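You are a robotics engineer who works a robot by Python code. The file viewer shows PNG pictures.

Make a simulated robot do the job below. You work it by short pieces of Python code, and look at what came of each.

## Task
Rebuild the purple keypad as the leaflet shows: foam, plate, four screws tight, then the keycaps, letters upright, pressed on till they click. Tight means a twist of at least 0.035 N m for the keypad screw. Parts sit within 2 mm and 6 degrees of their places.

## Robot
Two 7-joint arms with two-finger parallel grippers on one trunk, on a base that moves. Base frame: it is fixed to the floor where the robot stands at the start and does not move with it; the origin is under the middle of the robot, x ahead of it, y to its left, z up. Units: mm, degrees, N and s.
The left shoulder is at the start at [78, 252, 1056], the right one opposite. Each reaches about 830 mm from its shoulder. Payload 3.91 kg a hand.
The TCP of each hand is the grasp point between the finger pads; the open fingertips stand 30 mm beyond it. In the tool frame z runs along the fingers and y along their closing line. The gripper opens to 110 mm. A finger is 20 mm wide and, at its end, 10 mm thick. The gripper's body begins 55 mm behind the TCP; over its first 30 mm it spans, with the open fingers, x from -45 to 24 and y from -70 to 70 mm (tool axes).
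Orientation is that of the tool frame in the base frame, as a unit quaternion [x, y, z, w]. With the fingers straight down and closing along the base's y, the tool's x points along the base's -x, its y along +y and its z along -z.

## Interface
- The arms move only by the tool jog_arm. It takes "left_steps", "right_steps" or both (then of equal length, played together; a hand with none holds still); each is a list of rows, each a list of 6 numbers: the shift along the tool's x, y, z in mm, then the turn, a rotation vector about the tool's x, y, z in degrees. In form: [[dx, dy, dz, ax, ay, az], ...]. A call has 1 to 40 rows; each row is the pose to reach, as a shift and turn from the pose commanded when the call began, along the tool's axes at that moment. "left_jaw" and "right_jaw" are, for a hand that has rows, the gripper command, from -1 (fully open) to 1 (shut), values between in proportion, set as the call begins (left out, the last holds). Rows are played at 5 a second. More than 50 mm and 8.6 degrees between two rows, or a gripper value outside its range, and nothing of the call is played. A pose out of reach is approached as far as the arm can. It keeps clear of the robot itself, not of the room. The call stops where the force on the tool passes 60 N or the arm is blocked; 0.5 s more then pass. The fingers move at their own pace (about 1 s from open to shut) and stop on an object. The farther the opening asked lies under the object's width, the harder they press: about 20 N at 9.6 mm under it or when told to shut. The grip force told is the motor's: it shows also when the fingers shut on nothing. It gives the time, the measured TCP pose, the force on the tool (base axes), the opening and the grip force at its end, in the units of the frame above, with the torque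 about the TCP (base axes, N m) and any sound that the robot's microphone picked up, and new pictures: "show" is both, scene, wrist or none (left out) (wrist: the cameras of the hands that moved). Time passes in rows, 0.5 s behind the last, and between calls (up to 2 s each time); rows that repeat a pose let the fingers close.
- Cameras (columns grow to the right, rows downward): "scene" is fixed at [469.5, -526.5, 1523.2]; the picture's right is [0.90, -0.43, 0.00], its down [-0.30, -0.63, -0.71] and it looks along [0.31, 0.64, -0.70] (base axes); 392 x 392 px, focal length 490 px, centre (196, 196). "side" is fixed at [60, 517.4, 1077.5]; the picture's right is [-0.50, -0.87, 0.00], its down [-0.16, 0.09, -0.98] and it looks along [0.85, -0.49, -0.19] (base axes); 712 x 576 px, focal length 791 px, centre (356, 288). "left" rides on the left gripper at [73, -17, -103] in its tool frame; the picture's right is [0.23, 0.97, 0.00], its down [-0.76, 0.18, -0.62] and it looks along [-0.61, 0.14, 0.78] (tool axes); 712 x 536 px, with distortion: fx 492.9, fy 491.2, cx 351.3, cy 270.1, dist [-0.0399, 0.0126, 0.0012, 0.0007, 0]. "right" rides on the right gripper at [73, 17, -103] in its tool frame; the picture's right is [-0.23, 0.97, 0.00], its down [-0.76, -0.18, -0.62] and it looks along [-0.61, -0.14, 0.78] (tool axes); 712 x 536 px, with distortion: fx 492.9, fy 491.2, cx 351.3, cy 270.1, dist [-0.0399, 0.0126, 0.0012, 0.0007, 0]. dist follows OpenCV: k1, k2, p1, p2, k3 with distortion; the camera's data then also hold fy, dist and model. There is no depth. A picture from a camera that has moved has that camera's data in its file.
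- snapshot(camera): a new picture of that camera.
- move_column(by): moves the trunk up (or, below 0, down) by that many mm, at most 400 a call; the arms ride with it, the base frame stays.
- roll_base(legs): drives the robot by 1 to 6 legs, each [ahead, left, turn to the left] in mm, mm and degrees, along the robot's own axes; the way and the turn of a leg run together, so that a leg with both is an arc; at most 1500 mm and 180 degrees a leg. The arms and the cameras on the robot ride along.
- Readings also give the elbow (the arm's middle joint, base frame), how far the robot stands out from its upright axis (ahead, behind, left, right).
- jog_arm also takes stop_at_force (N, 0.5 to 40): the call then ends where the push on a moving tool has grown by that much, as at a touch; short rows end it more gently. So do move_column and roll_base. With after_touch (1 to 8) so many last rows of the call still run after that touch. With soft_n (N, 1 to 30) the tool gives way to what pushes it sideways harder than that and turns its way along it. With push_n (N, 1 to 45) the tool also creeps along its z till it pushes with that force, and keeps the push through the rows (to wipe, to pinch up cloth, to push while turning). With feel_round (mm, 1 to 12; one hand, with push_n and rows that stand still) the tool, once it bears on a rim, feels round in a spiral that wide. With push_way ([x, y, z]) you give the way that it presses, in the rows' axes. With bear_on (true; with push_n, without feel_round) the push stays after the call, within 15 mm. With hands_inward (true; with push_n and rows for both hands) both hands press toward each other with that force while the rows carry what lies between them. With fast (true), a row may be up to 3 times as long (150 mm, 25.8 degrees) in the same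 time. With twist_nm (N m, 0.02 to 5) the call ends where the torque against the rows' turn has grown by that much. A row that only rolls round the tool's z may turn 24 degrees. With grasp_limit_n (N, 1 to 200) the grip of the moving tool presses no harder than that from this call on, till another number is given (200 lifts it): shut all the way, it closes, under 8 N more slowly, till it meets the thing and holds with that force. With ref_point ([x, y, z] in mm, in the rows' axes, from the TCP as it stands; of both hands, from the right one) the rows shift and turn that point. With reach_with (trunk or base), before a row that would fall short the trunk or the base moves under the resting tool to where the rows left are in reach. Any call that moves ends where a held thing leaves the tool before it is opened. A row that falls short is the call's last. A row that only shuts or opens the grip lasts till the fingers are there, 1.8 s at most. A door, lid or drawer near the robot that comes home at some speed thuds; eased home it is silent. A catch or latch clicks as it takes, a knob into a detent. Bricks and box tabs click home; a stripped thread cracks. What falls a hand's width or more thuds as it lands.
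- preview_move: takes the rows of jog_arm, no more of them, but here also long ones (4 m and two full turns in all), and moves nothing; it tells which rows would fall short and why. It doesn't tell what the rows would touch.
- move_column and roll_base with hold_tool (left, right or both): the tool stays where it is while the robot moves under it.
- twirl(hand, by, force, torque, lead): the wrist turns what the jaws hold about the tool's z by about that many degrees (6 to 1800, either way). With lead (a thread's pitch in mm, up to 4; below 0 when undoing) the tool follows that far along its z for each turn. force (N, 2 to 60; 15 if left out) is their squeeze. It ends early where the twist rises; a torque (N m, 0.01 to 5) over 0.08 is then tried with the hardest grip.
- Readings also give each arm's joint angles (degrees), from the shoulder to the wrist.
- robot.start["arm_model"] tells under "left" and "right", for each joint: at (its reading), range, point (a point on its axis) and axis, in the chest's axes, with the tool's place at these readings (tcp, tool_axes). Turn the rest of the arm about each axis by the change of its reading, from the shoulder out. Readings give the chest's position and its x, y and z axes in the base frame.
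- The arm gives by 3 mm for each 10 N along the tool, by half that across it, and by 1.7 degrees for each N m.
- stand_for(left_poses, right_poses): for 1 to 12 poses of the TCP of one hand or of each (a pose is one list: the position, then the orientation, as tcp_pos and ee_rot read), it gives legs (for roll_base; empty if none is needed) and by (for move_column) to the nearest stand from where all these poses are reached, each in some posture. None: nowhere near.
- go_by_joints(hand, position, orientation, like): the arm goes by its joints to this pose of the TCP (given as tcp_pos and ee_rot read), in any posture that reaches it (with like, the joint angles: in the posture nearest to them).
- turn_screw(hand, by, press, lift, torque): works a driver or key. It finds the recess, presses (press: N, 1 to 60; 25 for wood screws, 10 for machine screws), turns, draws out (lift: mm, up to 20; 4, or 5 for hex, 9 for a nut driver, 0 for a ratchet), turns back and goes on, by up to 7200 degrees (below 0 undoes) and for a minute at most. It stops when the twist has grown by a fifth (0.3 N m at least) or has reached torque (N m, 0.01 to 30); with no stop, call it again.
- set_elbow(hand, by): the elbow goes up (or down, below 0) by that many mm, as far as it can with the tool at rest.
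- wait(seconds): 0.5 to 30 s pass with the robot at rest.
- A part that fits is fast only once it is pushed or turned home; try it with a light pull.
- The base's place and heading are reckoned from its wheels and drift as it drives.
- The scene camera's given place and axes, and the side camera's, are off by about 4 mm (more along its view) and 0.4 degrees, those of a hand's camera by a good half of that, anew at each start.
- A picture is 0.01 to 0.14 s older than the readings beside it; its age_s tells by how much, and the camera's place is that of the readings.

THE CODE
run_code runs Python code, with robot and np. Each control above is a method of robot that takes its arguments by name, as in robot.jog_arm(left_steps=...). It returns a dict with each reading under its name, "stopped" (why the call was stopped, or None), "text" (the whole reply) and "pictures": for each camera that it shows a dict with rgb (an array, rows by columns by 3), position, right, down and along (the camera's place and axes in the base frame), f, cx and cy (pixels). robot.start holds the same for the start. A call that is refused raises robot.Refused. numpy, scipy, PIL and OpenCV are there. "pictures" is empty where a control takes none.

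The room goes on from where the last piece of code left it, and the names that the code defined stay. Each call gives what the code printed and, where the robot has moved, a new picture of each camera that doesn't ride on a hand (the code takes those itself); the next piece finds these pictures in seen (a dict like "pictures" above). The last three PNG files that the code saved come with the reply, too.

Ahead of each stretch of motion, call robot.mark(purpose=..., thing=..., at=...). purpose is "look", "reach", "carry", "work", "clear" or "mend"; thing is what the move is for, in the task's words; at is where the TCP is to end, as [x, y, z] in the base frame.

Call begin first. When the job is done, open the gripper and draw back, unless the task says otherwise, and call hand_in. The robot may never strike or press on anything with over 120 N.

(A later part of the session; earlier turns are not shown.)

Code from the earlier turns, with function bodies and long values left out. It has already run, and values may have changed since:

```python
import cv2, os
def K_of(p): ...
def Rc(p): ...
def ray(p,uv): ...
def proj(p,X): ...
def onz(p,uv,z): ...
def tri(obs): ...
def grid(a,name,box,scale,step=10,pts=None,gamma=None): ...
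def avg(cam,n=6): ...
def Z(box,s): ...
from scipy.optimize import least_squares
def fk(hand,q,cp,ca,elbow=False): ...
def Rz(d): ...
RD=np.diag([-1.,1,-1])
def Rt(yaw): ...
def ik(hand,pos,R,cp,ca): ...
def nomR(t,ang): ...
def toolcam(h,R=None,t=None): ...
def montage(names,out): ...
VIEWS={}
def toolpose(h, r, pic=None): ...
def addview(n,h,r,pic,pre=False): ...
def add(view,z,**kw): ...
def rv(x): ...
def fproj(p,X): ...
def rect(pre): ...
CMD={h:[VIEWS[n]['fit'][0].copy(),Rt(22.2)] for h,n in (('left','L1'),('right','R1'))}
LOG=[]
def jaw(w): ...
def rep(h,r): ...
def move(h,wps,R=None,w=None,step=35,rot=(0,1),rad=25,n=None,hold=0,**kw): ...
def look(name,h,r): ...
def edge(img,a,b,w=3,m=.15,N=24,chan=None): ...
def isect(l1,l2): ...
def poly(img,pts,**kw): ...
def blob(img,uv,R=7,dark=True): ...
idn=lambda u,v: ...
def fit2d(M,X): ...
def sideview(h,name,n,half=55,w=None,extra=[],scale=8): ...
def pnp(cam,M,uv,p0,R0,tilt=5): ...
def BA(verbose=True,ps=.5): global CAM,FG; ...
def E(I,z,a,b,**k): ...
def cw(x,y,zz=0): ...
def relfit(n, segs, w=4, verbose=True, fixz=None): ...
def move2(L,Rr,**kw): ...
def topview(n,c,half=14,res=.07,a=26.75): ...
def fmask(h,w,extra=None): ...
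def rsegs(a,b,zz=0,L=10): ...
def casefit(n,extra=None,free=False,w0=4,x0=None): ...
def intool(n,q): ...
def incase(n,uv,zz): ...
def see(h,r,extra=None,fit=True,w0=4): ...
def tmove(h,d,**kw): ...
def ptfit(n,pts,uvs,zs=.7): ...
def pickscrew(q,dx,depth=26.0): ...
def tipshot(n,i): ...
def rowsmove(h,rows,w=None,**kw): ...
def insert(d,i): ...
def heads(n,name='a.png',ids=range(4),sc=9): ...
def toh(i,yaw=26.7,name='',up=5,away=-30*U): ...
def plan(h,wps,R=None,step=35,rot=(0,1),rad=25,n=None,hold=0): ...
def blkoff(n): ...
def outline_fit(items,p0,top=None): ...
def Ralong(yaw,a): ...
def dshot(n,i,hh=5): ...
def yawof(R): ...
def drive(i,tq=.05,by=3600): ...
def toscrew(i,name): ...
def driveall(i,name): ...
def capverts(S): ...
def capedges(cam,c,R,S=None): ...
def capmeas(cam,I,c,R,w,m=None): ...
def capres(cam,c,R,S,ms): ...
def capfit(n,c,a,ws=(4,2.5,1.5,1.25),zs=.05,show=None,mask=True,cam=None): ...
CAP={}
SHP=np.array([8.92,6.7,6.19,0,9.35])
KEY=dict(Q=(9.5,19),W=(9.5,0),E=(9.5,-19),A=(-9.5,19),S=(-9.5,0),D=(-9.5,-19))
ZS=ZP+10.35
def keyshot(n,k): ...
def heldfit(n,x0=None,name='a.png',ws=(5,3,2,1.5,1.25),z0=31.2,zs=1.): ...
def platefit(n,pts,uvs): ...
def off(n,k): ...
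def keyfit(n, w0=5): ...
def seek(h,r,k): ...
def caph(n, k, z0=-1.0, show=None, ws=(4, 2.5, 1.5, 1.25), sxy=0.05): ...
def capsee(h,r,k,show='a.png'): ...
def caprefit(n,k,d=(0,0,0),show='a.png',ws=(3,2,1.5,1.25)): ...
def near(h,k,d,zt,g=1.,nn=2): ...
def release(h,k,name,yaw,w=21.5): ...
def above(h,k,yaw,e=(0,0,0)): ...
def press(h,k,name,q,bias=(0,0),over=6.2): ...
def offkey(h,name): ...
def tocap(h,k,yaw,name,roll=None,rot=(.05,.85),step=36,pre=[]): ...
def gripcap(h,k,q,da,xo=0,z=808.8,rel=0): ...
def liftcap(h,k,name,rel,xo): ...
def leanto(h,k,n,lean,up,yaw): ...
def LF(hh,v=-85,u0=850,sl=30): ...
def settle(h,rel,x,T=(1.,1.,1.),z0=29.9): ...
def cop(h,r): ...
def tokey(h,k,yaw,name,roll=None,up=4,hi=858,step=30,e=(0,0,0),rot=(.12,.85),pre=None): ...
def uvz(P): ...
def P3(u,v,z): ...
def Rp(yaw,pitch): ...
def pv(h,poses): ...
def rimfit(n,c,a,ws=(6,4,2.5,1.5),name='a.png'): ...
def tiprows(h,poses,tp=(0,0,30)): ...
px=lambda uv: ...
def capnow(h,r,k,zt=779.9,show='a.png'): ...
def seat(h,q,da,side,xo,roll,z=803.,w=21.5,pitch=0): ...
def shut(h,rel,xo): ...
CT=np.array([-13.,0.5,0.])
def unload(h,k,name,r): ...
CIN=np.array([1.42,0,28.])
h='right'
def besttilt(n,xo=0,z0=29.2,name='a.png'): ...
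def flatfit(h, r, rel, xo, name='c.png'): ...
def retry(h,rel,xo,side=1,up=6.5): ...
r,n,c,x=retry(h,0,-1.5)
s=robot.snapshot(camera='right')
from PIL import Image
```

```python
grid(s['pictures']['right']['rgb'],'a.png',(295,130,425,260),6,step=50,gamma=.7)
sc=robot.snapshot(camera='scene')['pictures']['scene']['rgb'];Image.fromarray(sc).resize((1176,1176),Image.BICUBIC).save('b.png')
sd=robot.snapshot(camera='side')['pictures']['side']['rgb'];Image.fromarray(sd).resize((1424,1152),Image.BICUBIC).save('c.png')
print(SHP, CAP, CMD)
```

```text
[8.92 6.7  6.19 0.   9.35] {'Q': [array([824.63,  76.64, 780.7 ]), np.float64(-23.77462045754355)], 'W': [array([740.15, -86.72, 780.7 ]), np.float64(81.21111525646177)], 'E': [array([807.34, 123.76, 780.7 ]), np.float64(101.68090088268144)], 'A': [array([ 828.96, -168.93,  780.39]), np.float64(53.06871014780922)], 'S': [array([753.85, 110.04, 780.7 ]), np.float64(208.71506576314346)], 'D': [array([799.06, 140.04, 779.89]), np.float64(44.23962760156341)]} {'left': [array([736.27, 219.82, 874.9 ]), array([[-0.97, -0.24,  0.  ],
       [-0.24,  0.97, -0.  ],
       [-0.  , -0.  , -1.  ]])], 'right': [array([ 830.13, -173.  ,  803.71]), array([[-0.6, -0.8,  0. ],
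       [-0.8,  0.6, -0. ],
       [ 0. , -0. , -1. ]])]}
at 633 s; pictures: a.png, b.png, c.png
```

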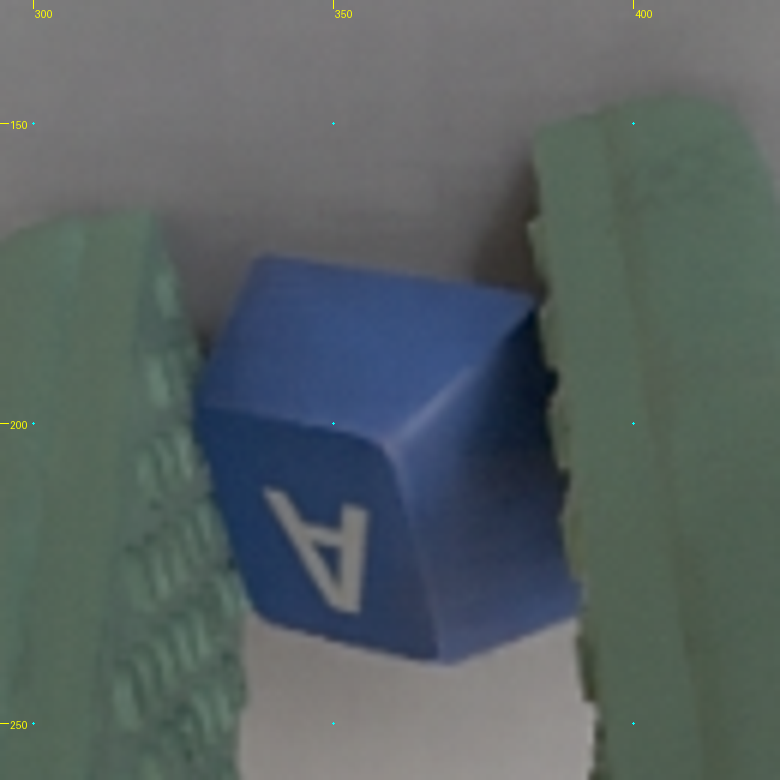

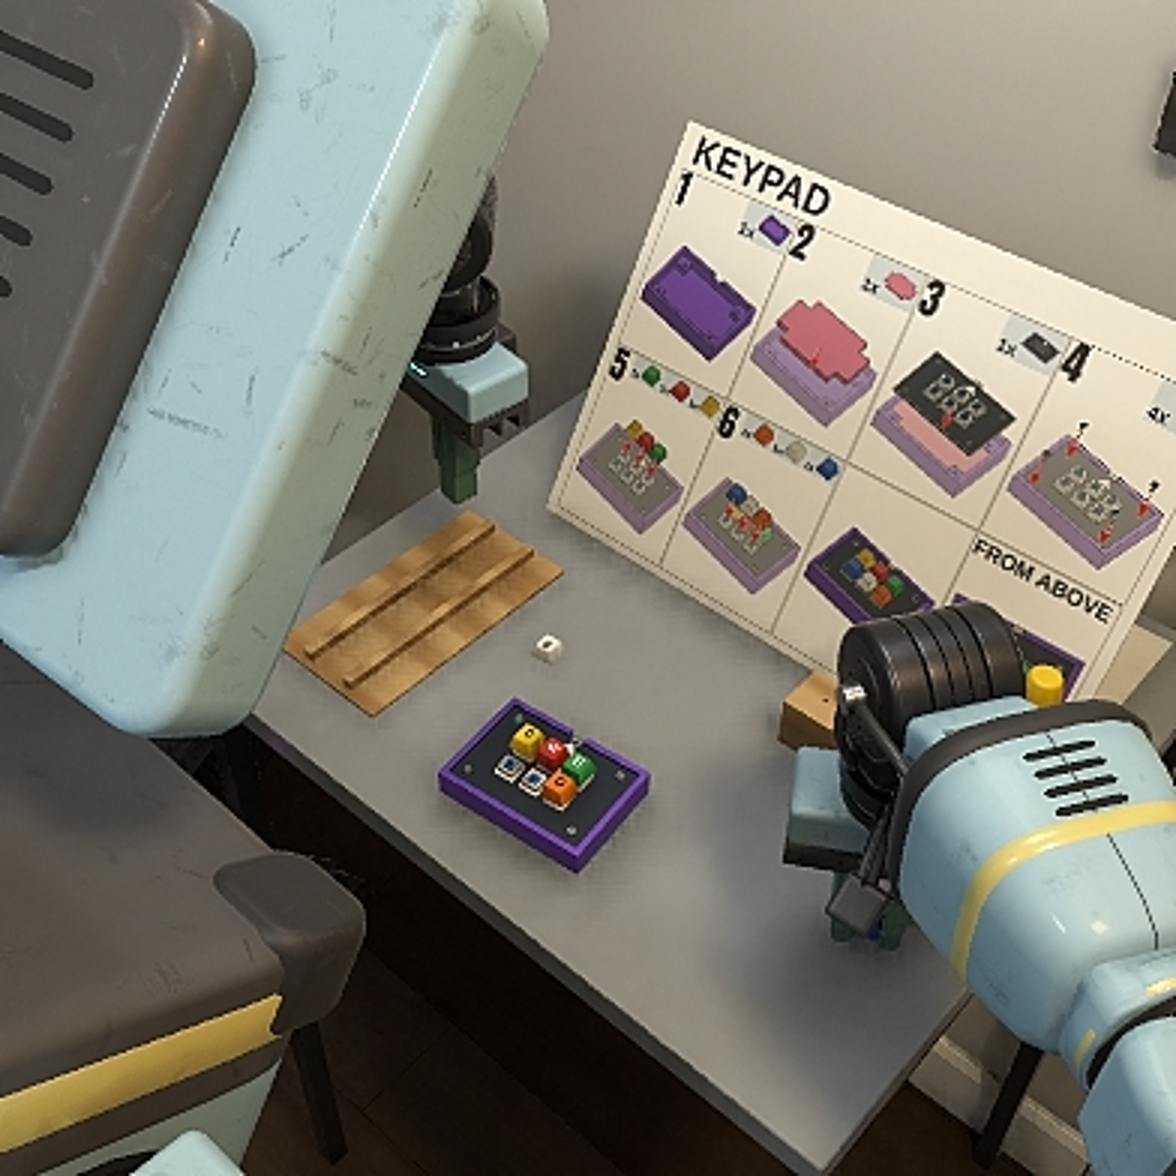

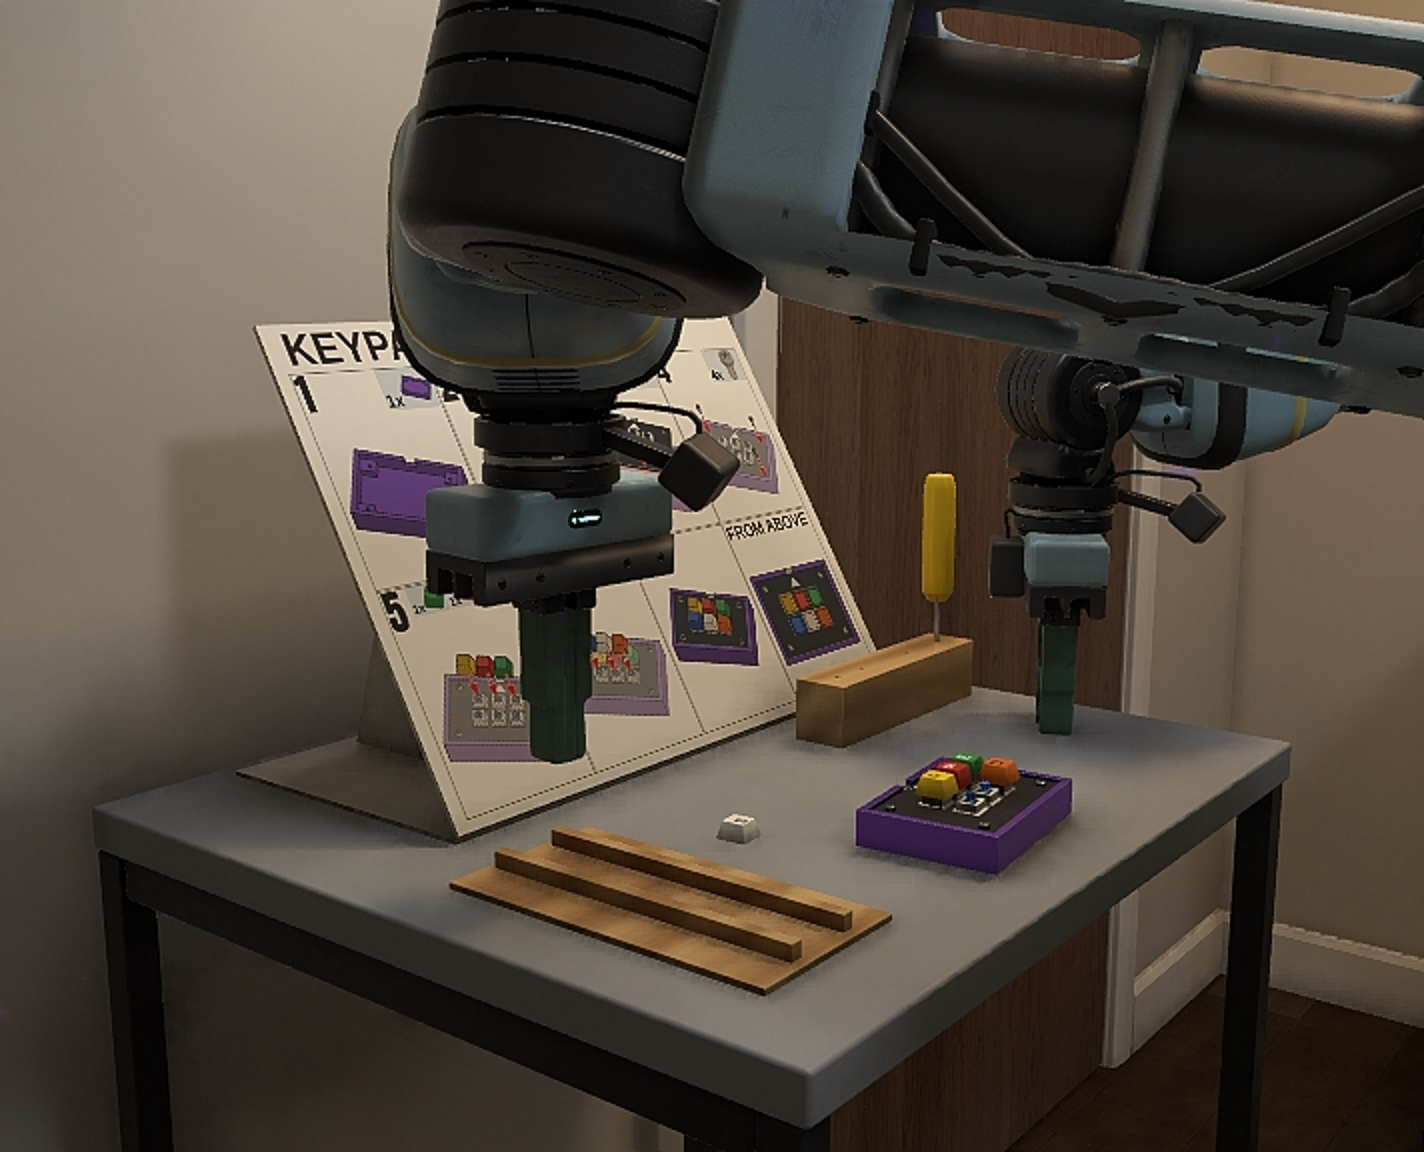

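```python
def leanfit(h,r,rel,xo,side=1,ths=(0,8,16,24,32,40),name='a.png',n=None,zt=30.2):
    # cap standing on one base edge (on the table), the other edge (side) raised
    if n is None:n=see(h,r,fit=False)
    v=VIEWS[n];v['rel']=rel;cam=toolcam(h);I=v['rgb'];w_=v['r'][h+'_opening'];m=cv2.erode(fmask(h,w_),np.ones((7,7),np.uint8));o=[]
    def P(x):
        R=rv([0,0,x[3]])@rv([-side*x[2],0,0]);return np.array([x[0],x[1],zt+x[4]])+R@[0,side*8.92,0],R@RD@Rz(rel)
    for th in ths:
      for dy in (0,-1.3):
        x=np.array([xo,side*(w_/2+.2+dy-17.84*np.cos(np.radians(th))),th,0,0.])
        for w in (4,3,2,1.5):
            ms=capmeas(cam,I,*P(x),w,m);x=least_squares(lambda x:np.r_[capres(cam,*P(x),SHP,ms)/.3,x[3]/3,x[4]/.3],x,loss='soft_l1').x
        ms=capmeas(cam,I,*P(x),3,m);o.append((np.mean(np.abs(capres(cam,*P(x),SHP,ms)))+.1*abs(x[3]),x))
    o.sort(key=lambda t:t[0]);x=o[0][1];c,R=P(x)
    print(n,'x, low edge y, tilt, yaw, dz',x,'score',[round(t[0],2) for t in o[:4]],'tilts',[round(t[1][2],1) for t in o[:4]],'high edge y',round(x[1]+side*17.84*np.cos(np.radians(x[2])),2),'open',w_)
    grid(I,name,(295,130,425,260),6,step=50,gamma=.7,pts=proj(cam,c+capverts(SHP)@R.T));return n,x
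r=LOG[-1][3];print(r['text'][:1500])
n,x=leanfit('right',r,0,-2)
```

```text
time_s: 632.5
left_tcp_pos: [735.7, 221.0, 875.8]
left_ee_rot: [-0.122, 0.993, -0.003, 0.001]
left_force: [-0.5, -0.3, 0.3]
left_mean force: [0.02, -0.18, 0.12]
left_torque: [-0.03, 0.03, -0.01]
left_opening: 0.0
left_grasp_force: 7.5
left_joint angles: [135.9, 31.8, -109.6, 82.7, 103.2, -79.1, 39.4]
left_elbow: [448.2, 326.4, 1114.4]
right_tcp_pos: [830.1, -172.4, 810.2]
right_ee_rot: [-0.451, 0.892, 0.001, 0.003]
right_force: [-1.5, 1.6, 12.1]
right_mean force: [-2.35, 0.42, 12.31]
right_torque: [-0.08, 0.08, -0.03]
right_opening: 17.4
right_grasp_force: 9.4
right_joint angles: [116.0, 40.8, -90.6, 98.7, -95.7, 85.7, -153.4]
right_elbow: [747.9, -471.2, 1025.7]
right joints allow a turn about the tool's z of: [330.0, -20.0]
trunk travel left (down, up): [-318.0, 196.0]
robot x, y, heading: [260.7, -187.2, 22.1]
stands out: [647.0, 313.0, 482.0, 513.0]
chest position: [315.3, -164.7, 1067.5]
chest axes: [[0.7803, 0.3188, -0.5381], [-0.3784, 0.9256, -0.0004], [0.498, 0.2039, 0.8429]]
R89 pose [ 829.99 -172.02  810.34] minus cmd [-0.14  0.97  6.63]
R89 x, low edge y, tilt, yaw, dz [-2.72 -5.23 38.65 -1.11 -0.07] score [np.float64(0.34), np.float64(0.34), np.float64(0.34), np.float64(0.34)] tilts [np.float64(38.6), np.float64(38.6), np.float64(38.6), np.float64(38.6)] high edge y 8.7 open 17.4
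at 633 s; pictures: a.png
```

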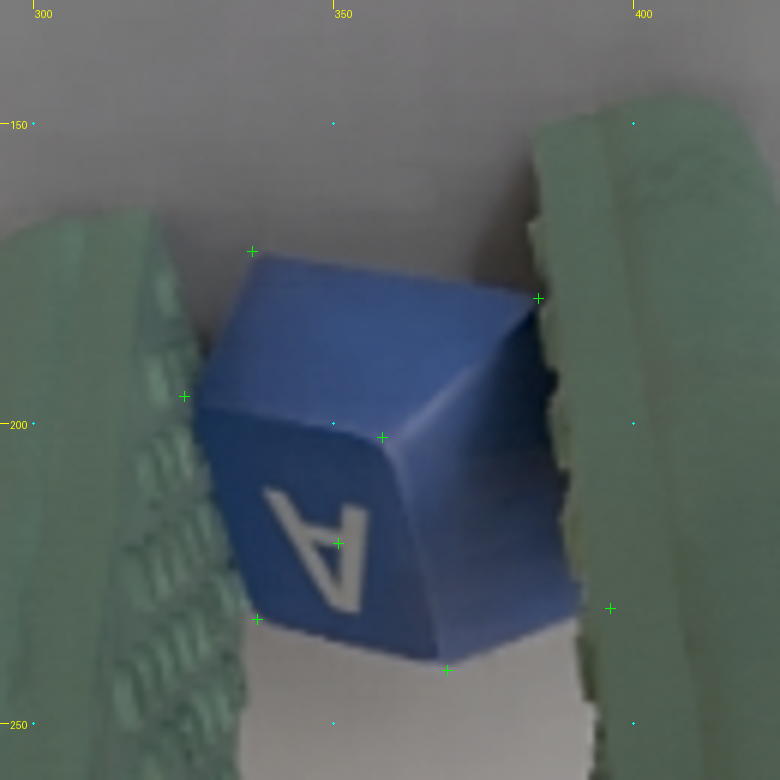

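```python
h='right'
robot.mark(purpose='mend',thing='blue keycap A: ease it down to a flat hold',at=[830.1,-172.4,810.3])
d=CMD[h][1].T@(np.array([830.05,-172.4,810.2])-CMD[h][0])
r=rowsmove(h,[d])
r=rowsmove(h,[[0,0,0]],w=21,grasp_limit_n=10)
n,x=leanfit(h,r,0,-2.7)
```

```text
right t 633.0 stop None cmd [ 830.05 -172.4   810.2 ] tcp [830.4, -172.6, 810.2] fk [ 830.61 -172.71  809.63] rpy [ 0.01  0.   53.7 ] 
  F [0.0, 0.4, 0.4] open 17.3 grip 8.5 q [116.0, 40.8, -90.6, 98.8, -95.7, 85.9, -153.2] chest [316.3, -164.7, 1067.0]
   right joints allow a turn about the tool's z of [330.0, -20.0]
right t 633.6 stop None cmd [ 830.05 -172.4   810.2 ] tcp [830.2, -172.6, 810.2] fk [ 829.84 -172.53  810.07] rpy [ 0.04 -0.08 53.75] 
  F [-0.6, 0.1, 0.7] open 21.1 grip 0.1 q [116.0, 40.8, -90.6, 98.9, -95.7, 85.9, -153.2] chest [316.0, -164.7, 1067.2]
   left_mean force [-0.11, 0.29, 0.03]
   right_mean force [-0.03, 0.23, 0.05]
   right joints allow a turn about the tool's z of [330.0, -20.0]
R90 pose [ 829.72 -172.31  810.06] minus cmd [-0.33  0.09 -0.14]
R90 x, low edge y, tilt, yaw, dz [-2.38 -7.56  1.76  0.15  0.07] score [np.float64(0.41), np.float64(0.45), np.float64(0.52), np.float64(0.94)] tilts [np.float64(1.8), np.float64(0.7), np.float64(2.2), np.float64(48.0)] high edge y 10.27 open 21.1
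at 634 s; pictures: scene, side, a.png
```

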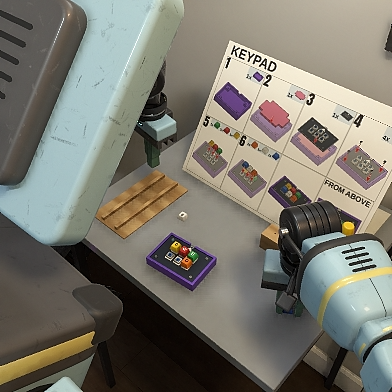

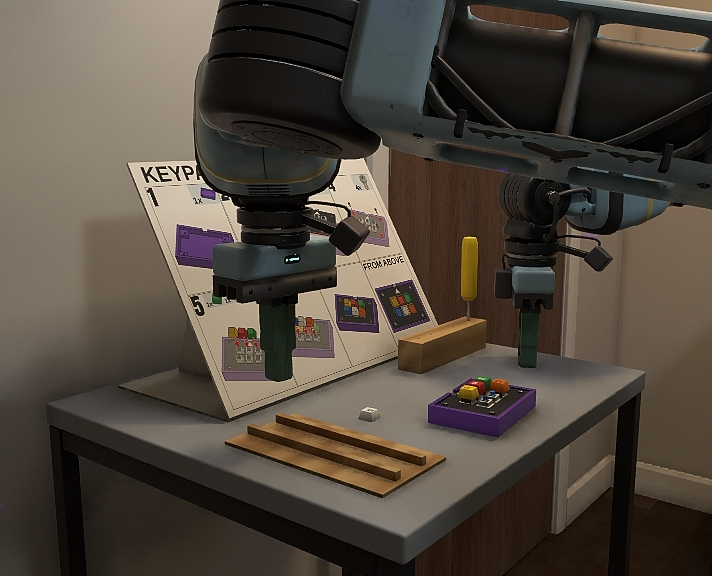

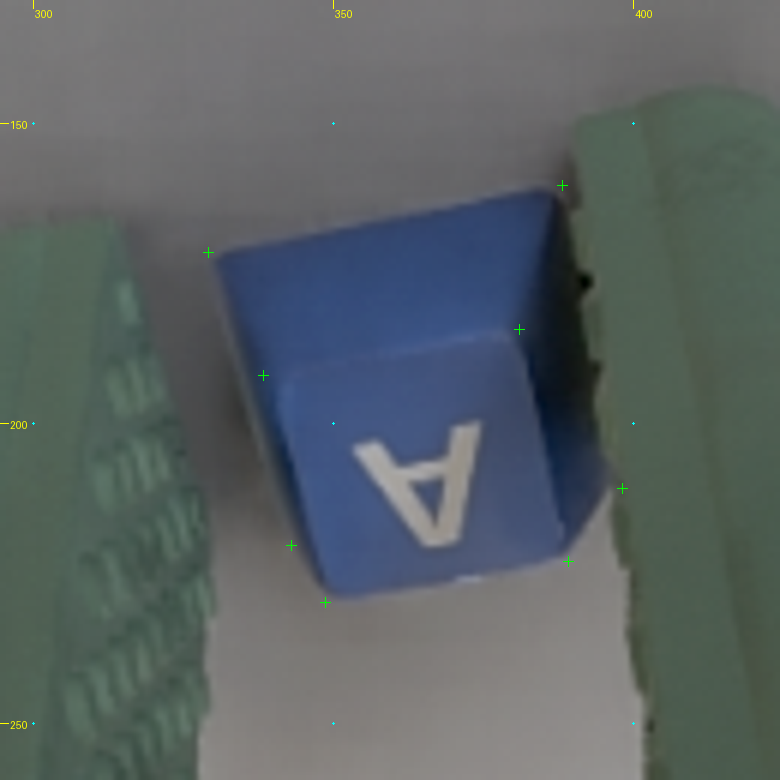

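```python
robot.mark(purpose='mend',thing='blue keycap A: grip again',at=[830.1,-172.4,810.2])
r=rowsmove(h,[[0,0,3],[0,0,6],[0,0,6]]);cop(h,r)
xf=flatfit(h,r,0,-2.4)
r,n,c,x=shut(h,0,-2.4)
```

```text
right t 634.4 stop None cmd [ 830.05 -172.41  804.2 ] tcp [830.2, -172.6, 810.2] fk [ 831.19 -171.99  810.18] rpy [ 0.03 -0.17 53.7 ] 
  F [-1.3, -2.3, 12.1] open 21.1 grip 0.2 q [115.9, 40.8, -90.5, 98.7, -95.8, 85.8, -153.3] chest [315.9, -164.3, 1067.2]
   right joints allow a turn about the tool's z of [330.0, -20.0]
  centre of pressure (tool) [8.18 5.35]
R91 pose [ 830.18 -172.11  810.09] minus cmd [0.13 0.3  5.89]
  cap in tool [-2.39  2.33  0.86]
right t 635.2 stop None cmd [ 830.05 -172.41  804.2 ] tcp [829.9, -171.9, 810.2] fk [ 830.73 -171.4   810.07] rpy [-0.    0.02 53.35] 
  F [-2.6, -1.6, 11.4] open 17.3 grip 8.4 q [115.9, 40.6, -90.5, 98.5, -95.7, 86.0, -153.0] chest [315.6, -164.3, 1067.1]
   left_mean force [0.17, -0.24, -0.02]
   right_mean force [-1.89, -1.6, 11.39]
   right joints allow a turn about the tool's z of [330.0, -20.0]
  centre of pressure (tool) [-6.87 -2.2 ]
R92 pose [ 829.94 -171.64  809.75] minus cmd [-0.11  0.78  5.55]
R92 held [-2.01 -0.12 28.62] tilt [-9.11  1.83 -0.28] n 8 rms 0.13
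R92 held [-2.01 -0.12 28.62] tilt [-9.11  1.82 -0.28] n 8 rms 0.13
R92 held [-1.84  0.54 28.54] tilt [12.79  1.97  0.32] n 7 rms 0.44
R92 held [-2.01 -0.12 28.62] tilt [-9.11  1.83 -0.28] n 8 rms 0.13
at 635 s; pictures: scene, side, c.png, a.png, b.png
```

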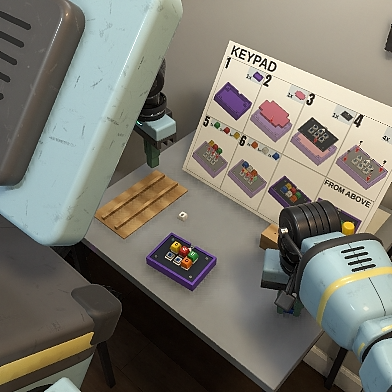

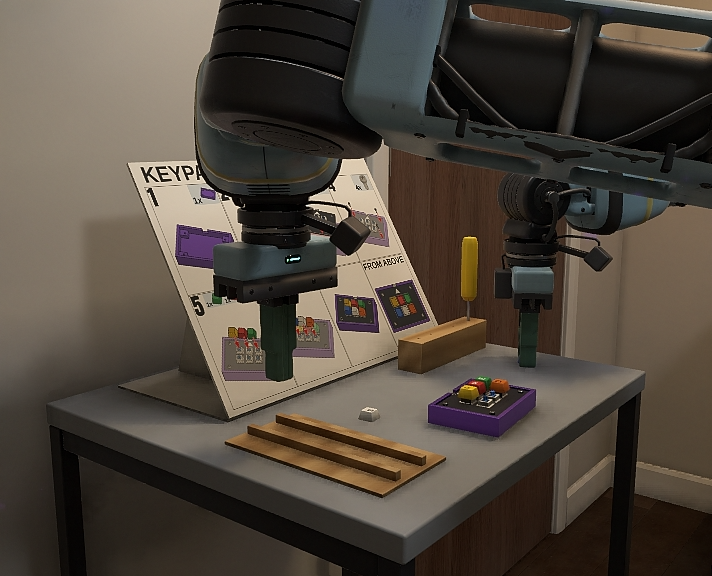

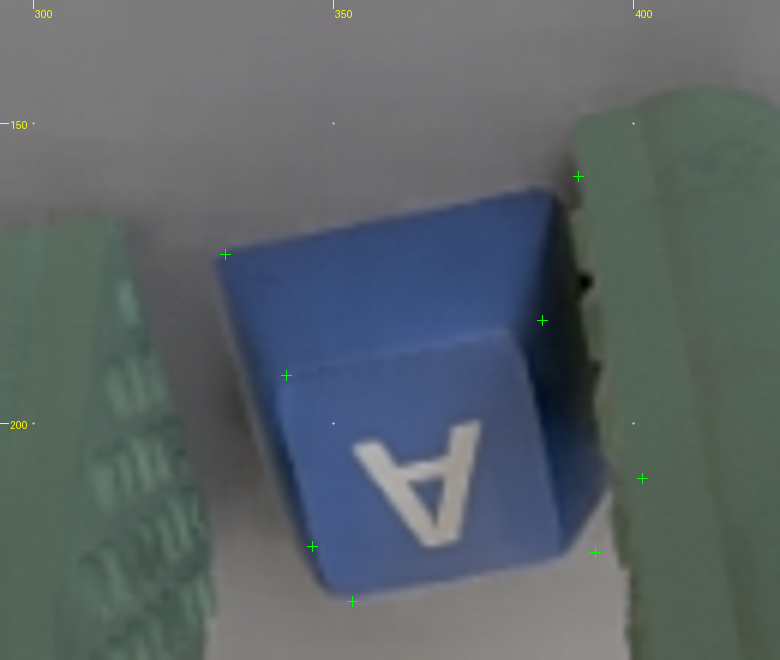

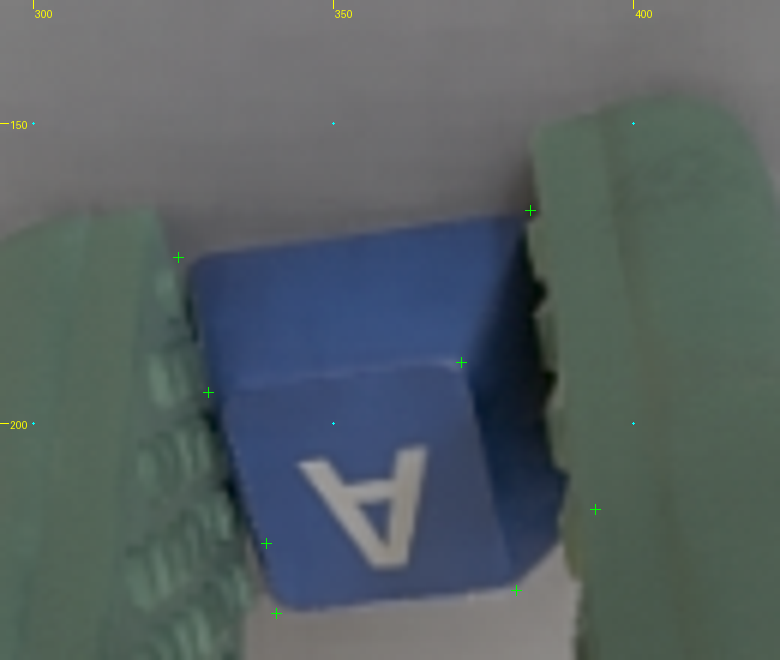

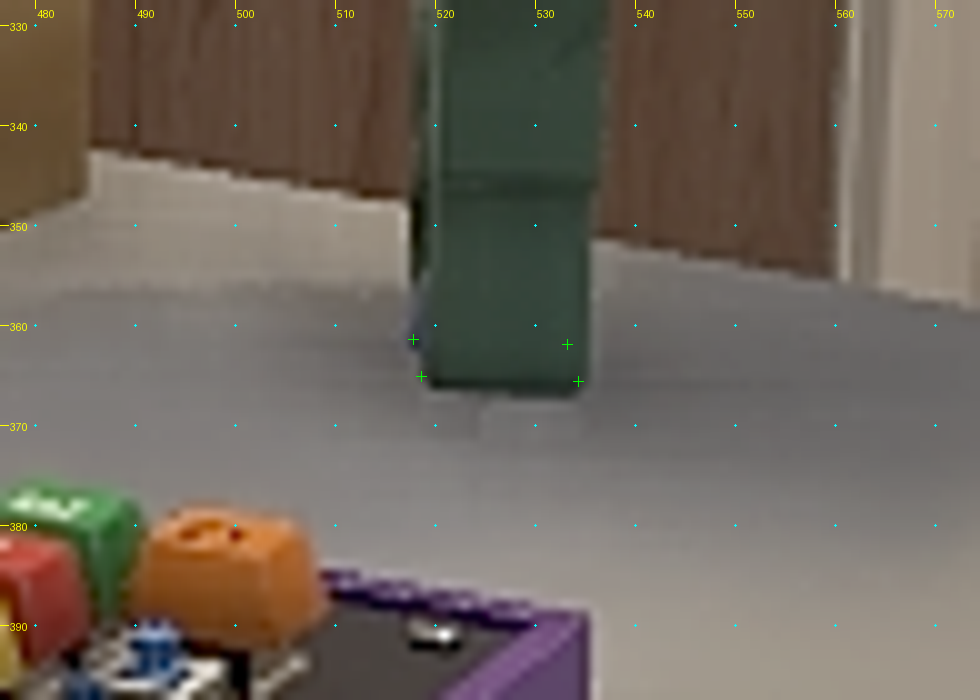

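```python
r=unload(h,'A','blue keycap A',r)
n=see(h,r,fit=False);VIEWS[n]['rel']=0;c,x=heldfit(n,x0=x,z0=28.5,ws=(3,2,1.5,1.25))
sideview(h,'b.png',n,half=35,scale=10)
print(CIN,CT)
```

```text
right t 636.0 stop None cmd [ 830.21 -171.94  816.14] tcp [830.7, -173.0, 814.7] fk [ 831.46 -172.82  815.93] rpy [-0.   -0.01 53.32] 
  F [-0.2, -0.2, 0.5] open 17.1 grip 5.9 q [116.4, 40.9, -90.1, 98.9, -95.3, 86.6, -152.9] chest [316.5, -164.6, 1066.9]
   right joints allow a turn about the tool's z of [320.0, -20.0]
R93 pose [ 830.34 -173.07  815.32] minus cmd [ 0.13 -1.14 -0.82]
R93 held [-2.17 -0.16 28.86] tilt [-9.03  1.65 -0.3 ] n 8 rms 0.1
[ 1.42  0.   28.  ] [-13.    0.5   0. ]
at 636 s; pictures: scene, side, a.png, b.png
```

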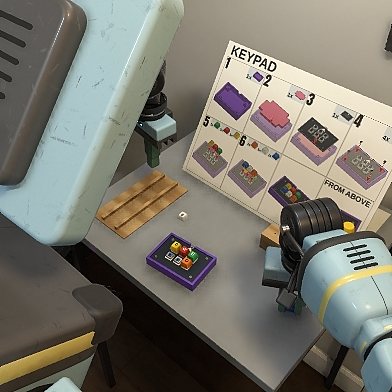

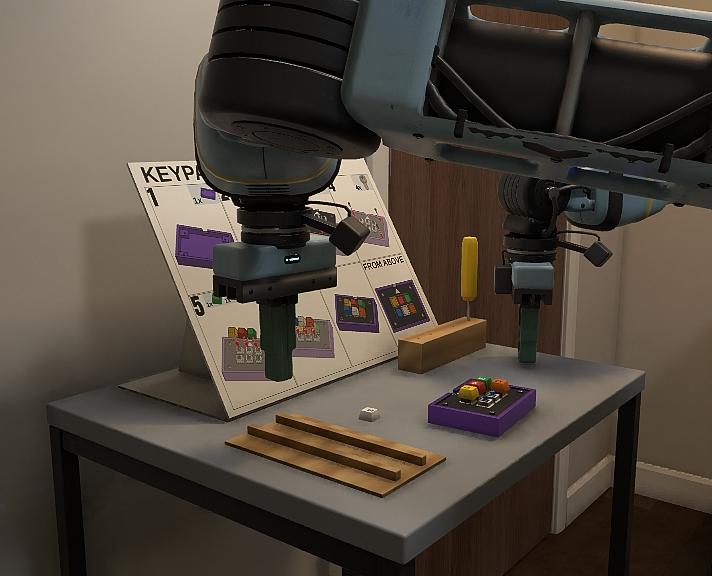

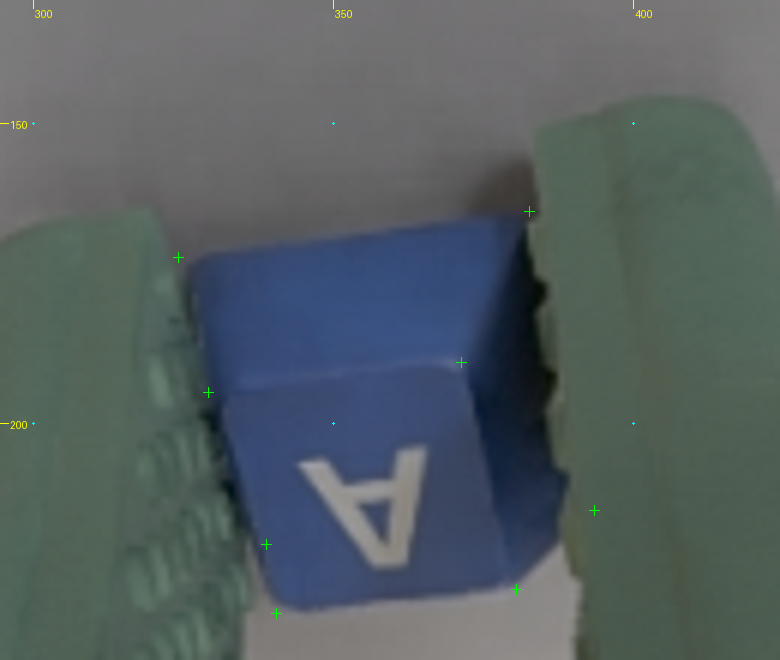

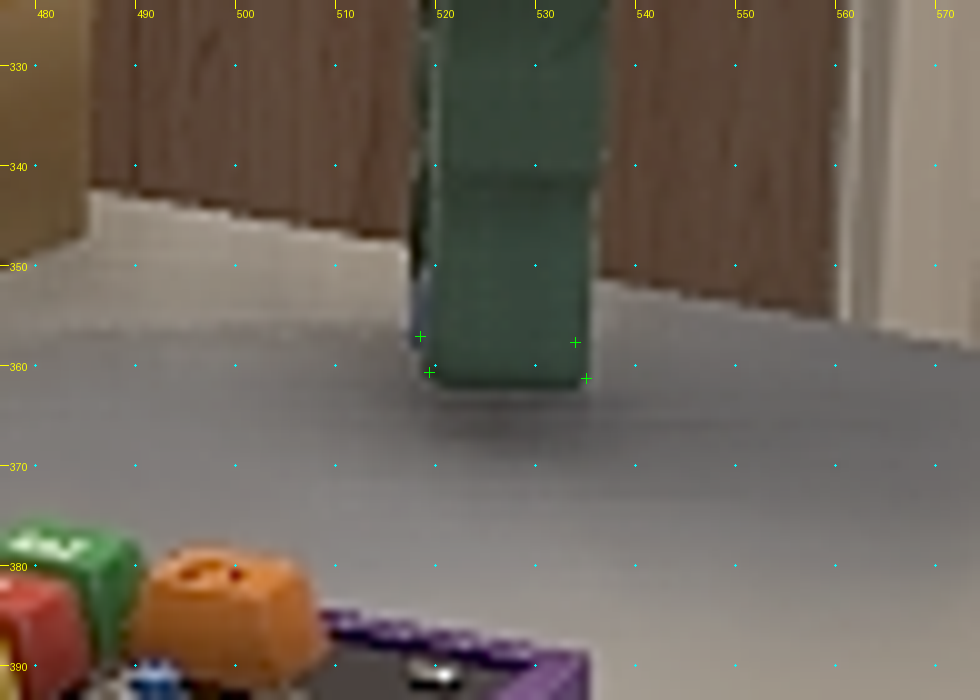

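```python
CIN=np.array([-2.1,-0.1,28.75]);CT=np.array([-9.5,0.5,0])
p=CMD[h][0];g=cw(*KEY['A'],ZS)
print(p,g)
pre=[[*(p[:2]+(g[:2]-p[:2])*.12),826],[*(p[:2]+(g[:2]-p[:2])*.5),856]]
r=tokey(h,'A',28.9,'blue keycap A',up=5,step=30,hi=850,pre=pre)
n,d=seek(h,r,'A');VIEWS[n]['rel']=0;c,x=heldfit(n,x0=x,z0=28.5,ws=(3,2,1.5,1.25));keyshot(n,'A')
```

```text
[ 830.21 -171.94  816.14] [683.43  11.73 808.64]
right t 638.9 stop None cmd [679.03  14.84 841.96] tcp [680.1, 14.7, 842.4] fk [681.43  14.71 842.3 ] rpy [-9.38 -0.48 28.74] 
  F [-0.5, 1.1, 0.5] open 17.1 grip 5.7 q [120.2, 4.1, -91.7, 90.3, -94.6, 97.3, -100.3] chest [316.6, -164.6, 1066.7]
   left_mean force [0.29, 0.13, -0.02]
   right_mean force [0.32, 0.16, 0.33]
   right joints allow a turn about the tool's z of [270.0, -70.0]
R94 pose [680.26  14.83 842.46] minus cmd [ 1.23 -0.01  0.5 ]
R94 keyfit [-0.26  0.46  0.11  0.15] n 26 rms 0.12
stem-cap (base) [-1.48  0.39 -5.37] true-cmd [ 1.49 -0.47  0.38] yaw err -0.2
R94 held [-2.1  -0.09 28.26] tilt [-9.12 -1.51 -0.39] n 7 rms 0.07
at 639 s; pictures: scene, side, a.png, b.png
```

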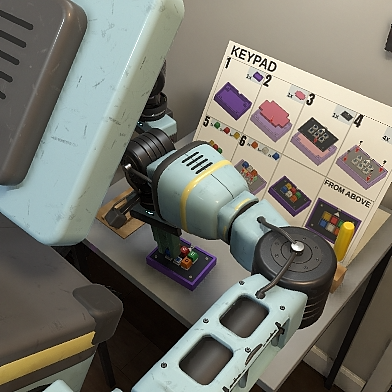

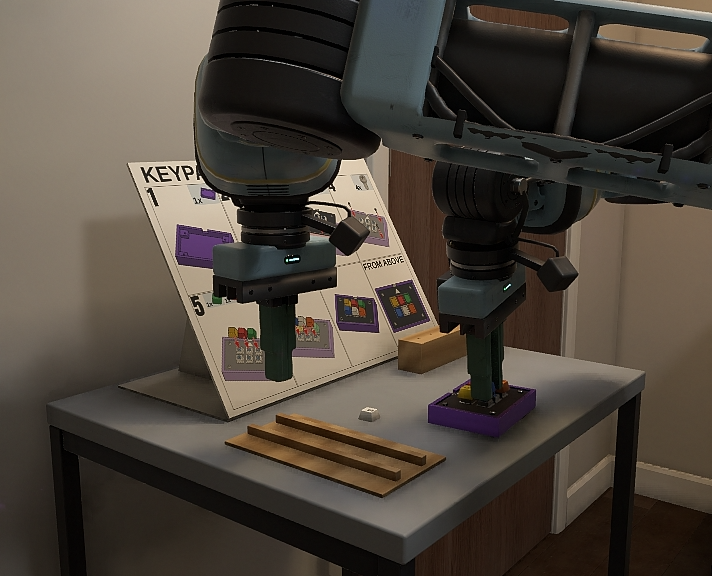

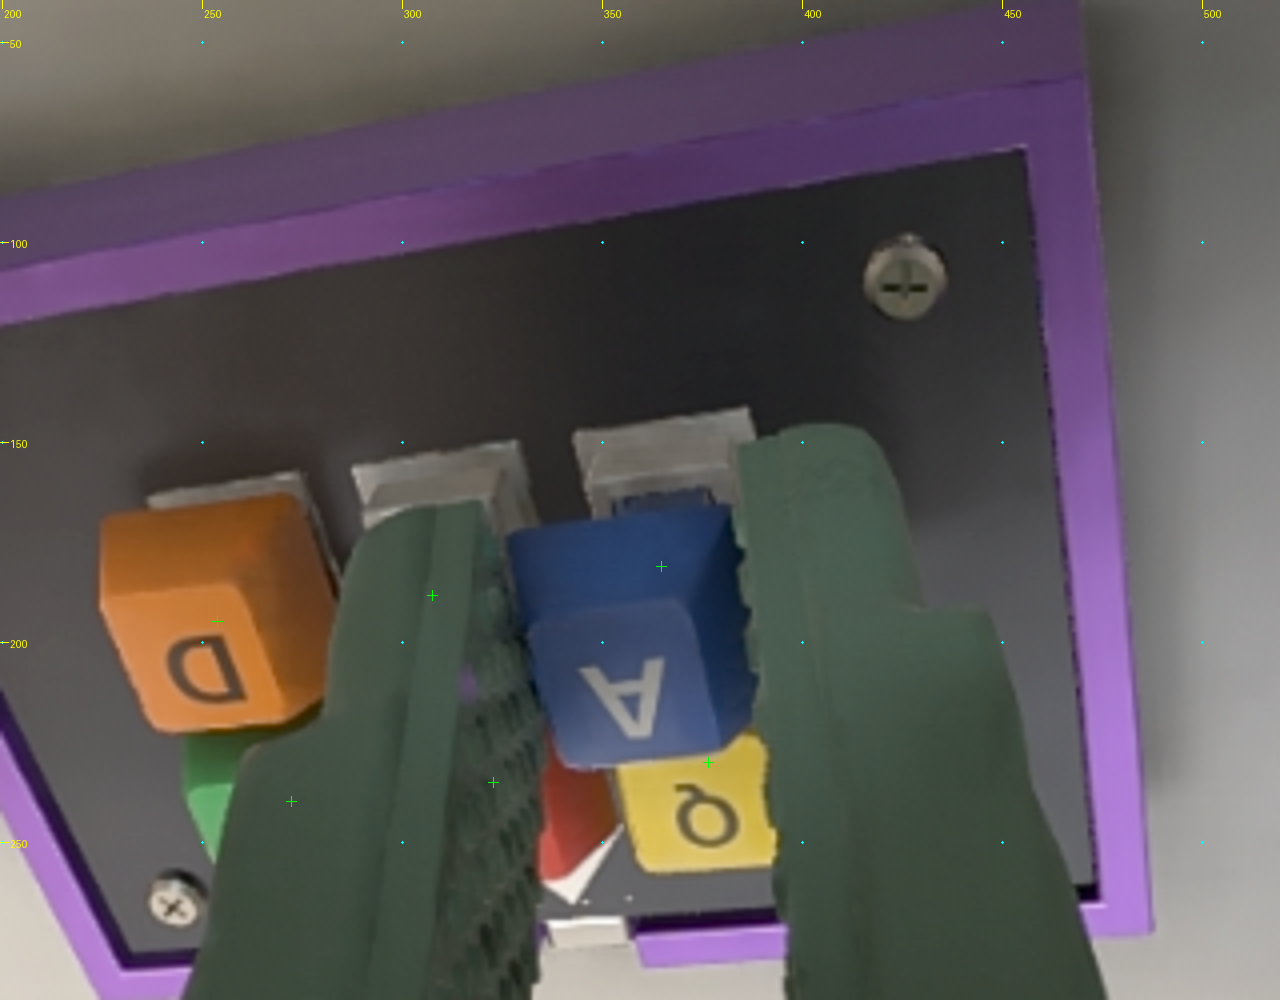

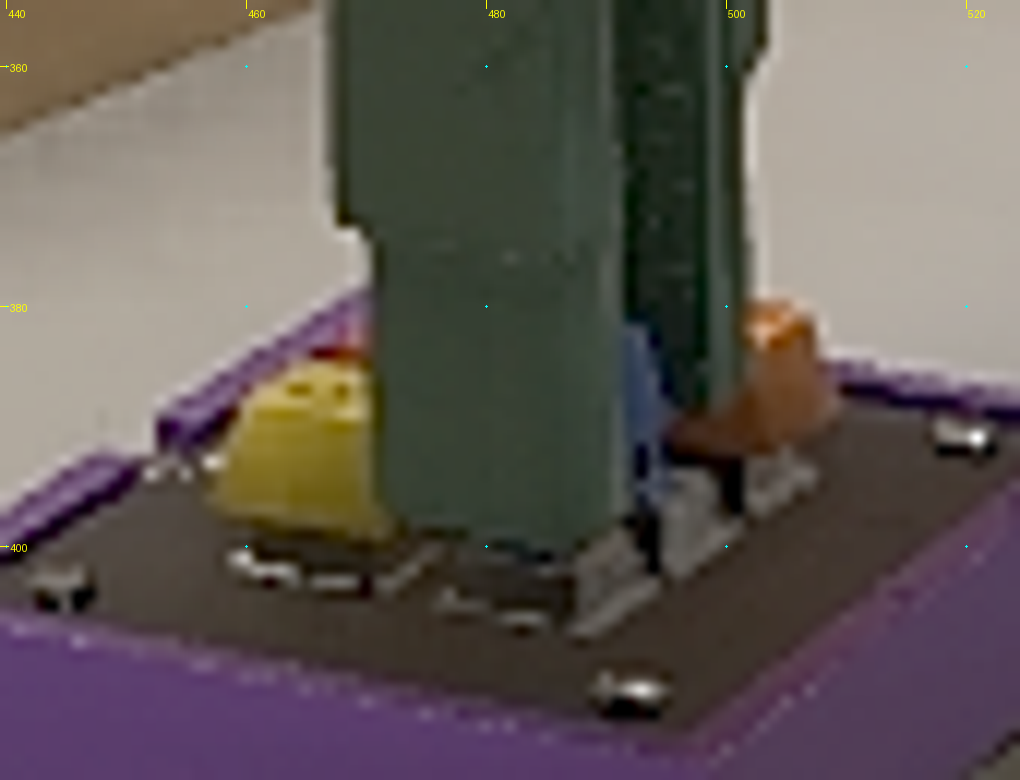

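```python
r,n,d=near(h,'A',d,0.3);keyshot(n,'A')
```

```text
right t 639.6 stop None cmd [677.56  15.23 836.89] tcp [678.6, 13.7, 835.2] fk [679.32  15.21 836.06] rpy [-9.38 -0.5  28.77] 
  F [-0.7, 0.3, 0.1] open 17.1 grip 5.8 q [119.7, 3.9, -92.2, 90.4, -95.1, 96.8, -100.0] chest [316.7, -164.6, 1066.7]
   right joints allow a turn about the tool's z of [270.0, -70.0]
R95 pose [678.2   14.78 835.38] minus cmd [ 0.65 -0.45 -1.5 ]
R95 keyfit [-0.71 -0.17 -1.66  0.13] n 25 rms 0.1
stem-cap (base) [ 0.13 -0.19 -0.07] true-cmd [ 1.36 -0.28  0.15] yaw err -0.15
at 640 s; pictures: scene, side, a.png, b.png
```

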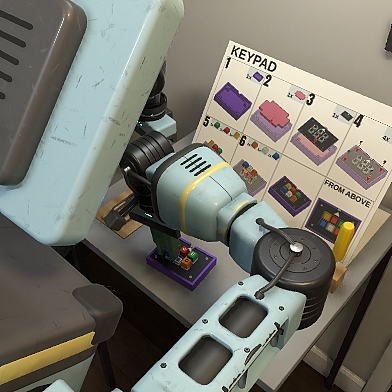

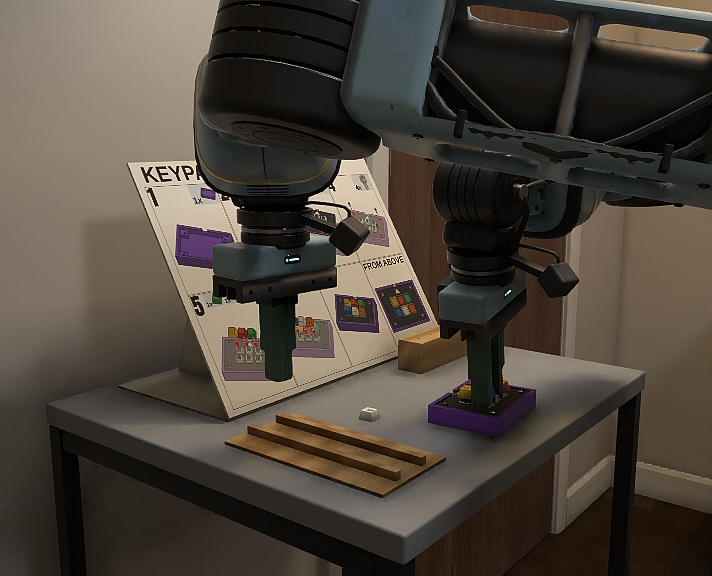

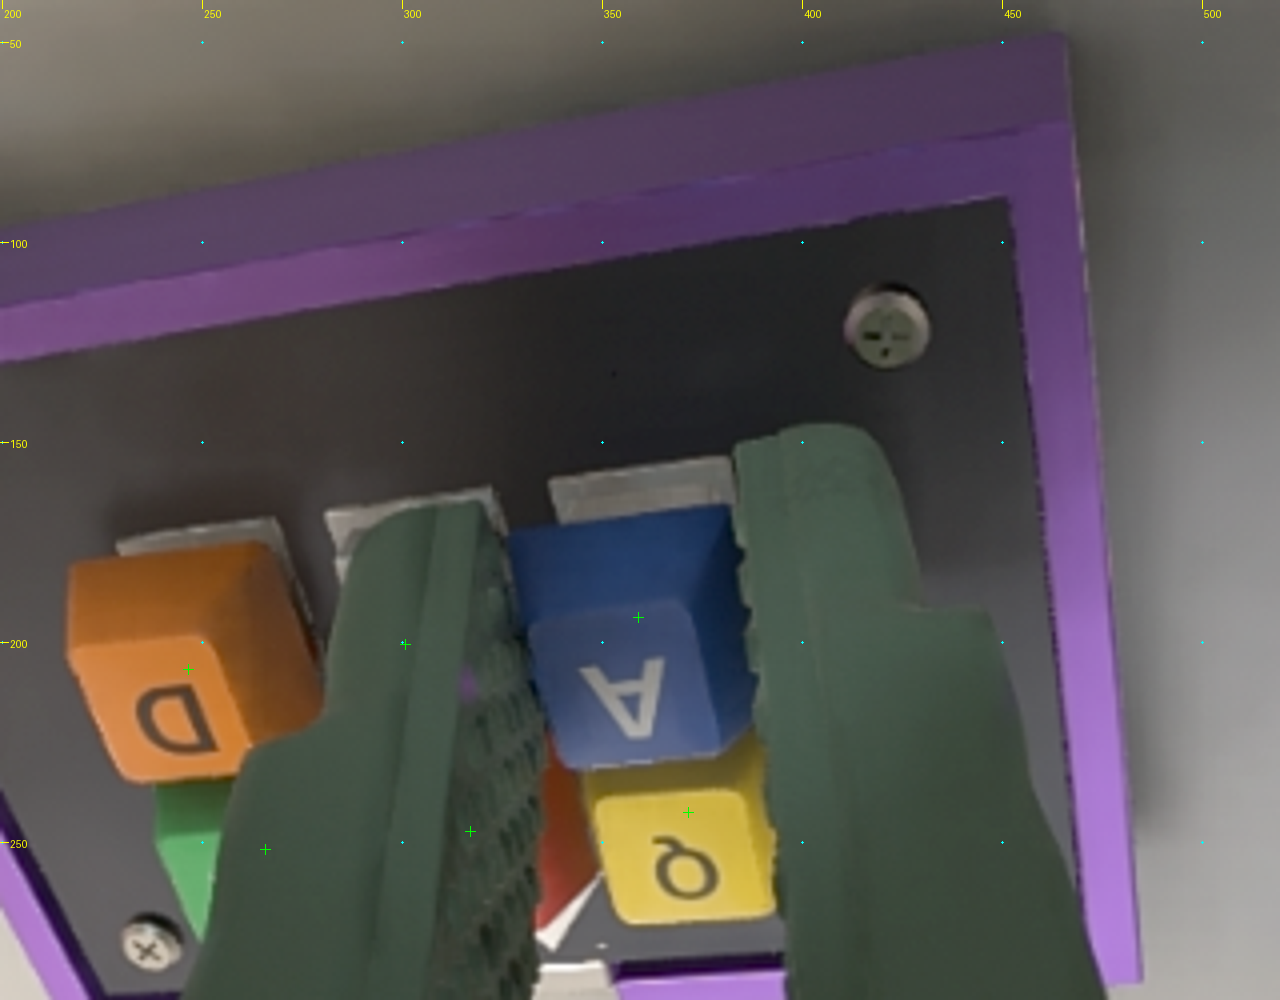

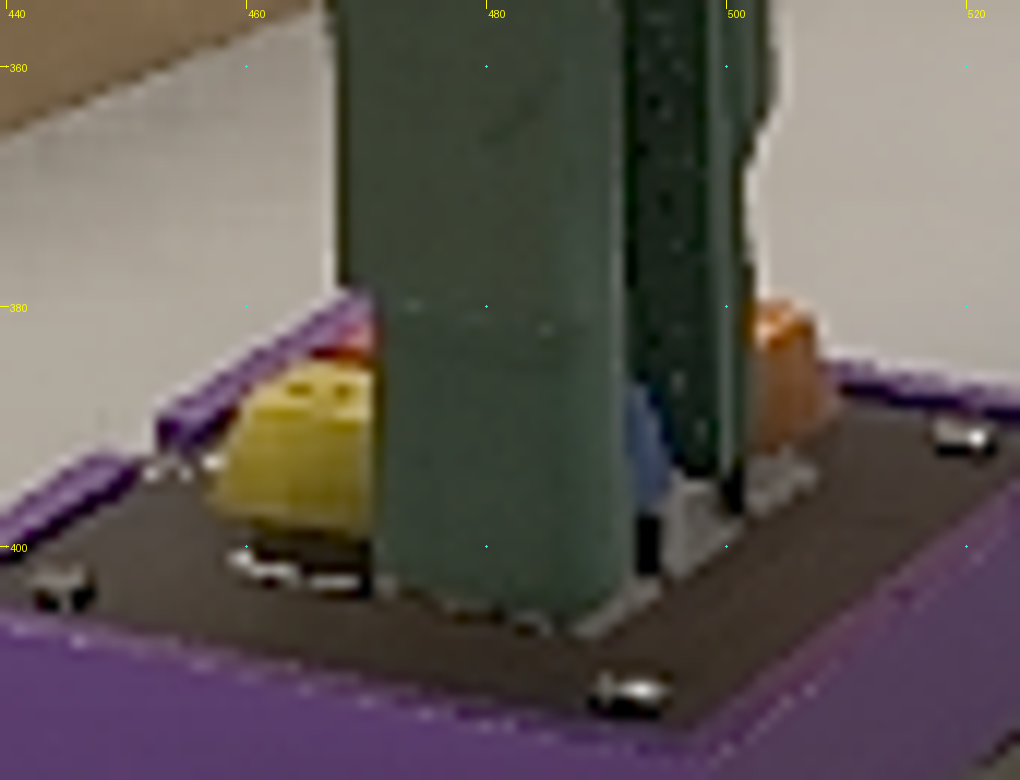

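```python
r,n,d=near(h,'A',d,-1.5,nn=1);keyshot(n,'A');VIEWS[n]['rel']=0;c,x=heldfit(n,x0=x,z0=28.5,ws=(3,2,1.5,1.25),name='c.png')
```

```text
right t 640.1 stop None cmd [677.69  15.04 835.31] tcp [679.1, 14.8, 834.1] fk [679.26  14.83 834.86] rpy [-9.43 -0.49 28.77] 
  F [0.2, 0.3, 0.3] open 17.1 grip 6.0 q [119.6, 3.9, -92.3, 90.4, -95.2, 96.8, -100.0] chest [316.6, -164.6, 1066.7]
   right joints allow a turn about the tool's z of [270.0, -70.0]
R96 pose [678.13  14.93 834.59] minus cmd [ 0.44 -0.12 -0.73]
R96 keyfit [-0.54  0.25 -1.18  0.15] n 25 rms 0.11
stem-cap (base) [0.37 0.11 1.2 ] true-cmd [ 0.97 -0.37  0.45] yaw err -0.16
R96 held [-1.85 -0.07 27.69] tilt [-8.97 -1.23 -0.33] n 7 rms 0.04
at 640 s; pictures: scene, side, a.png, b.png, c.png
```

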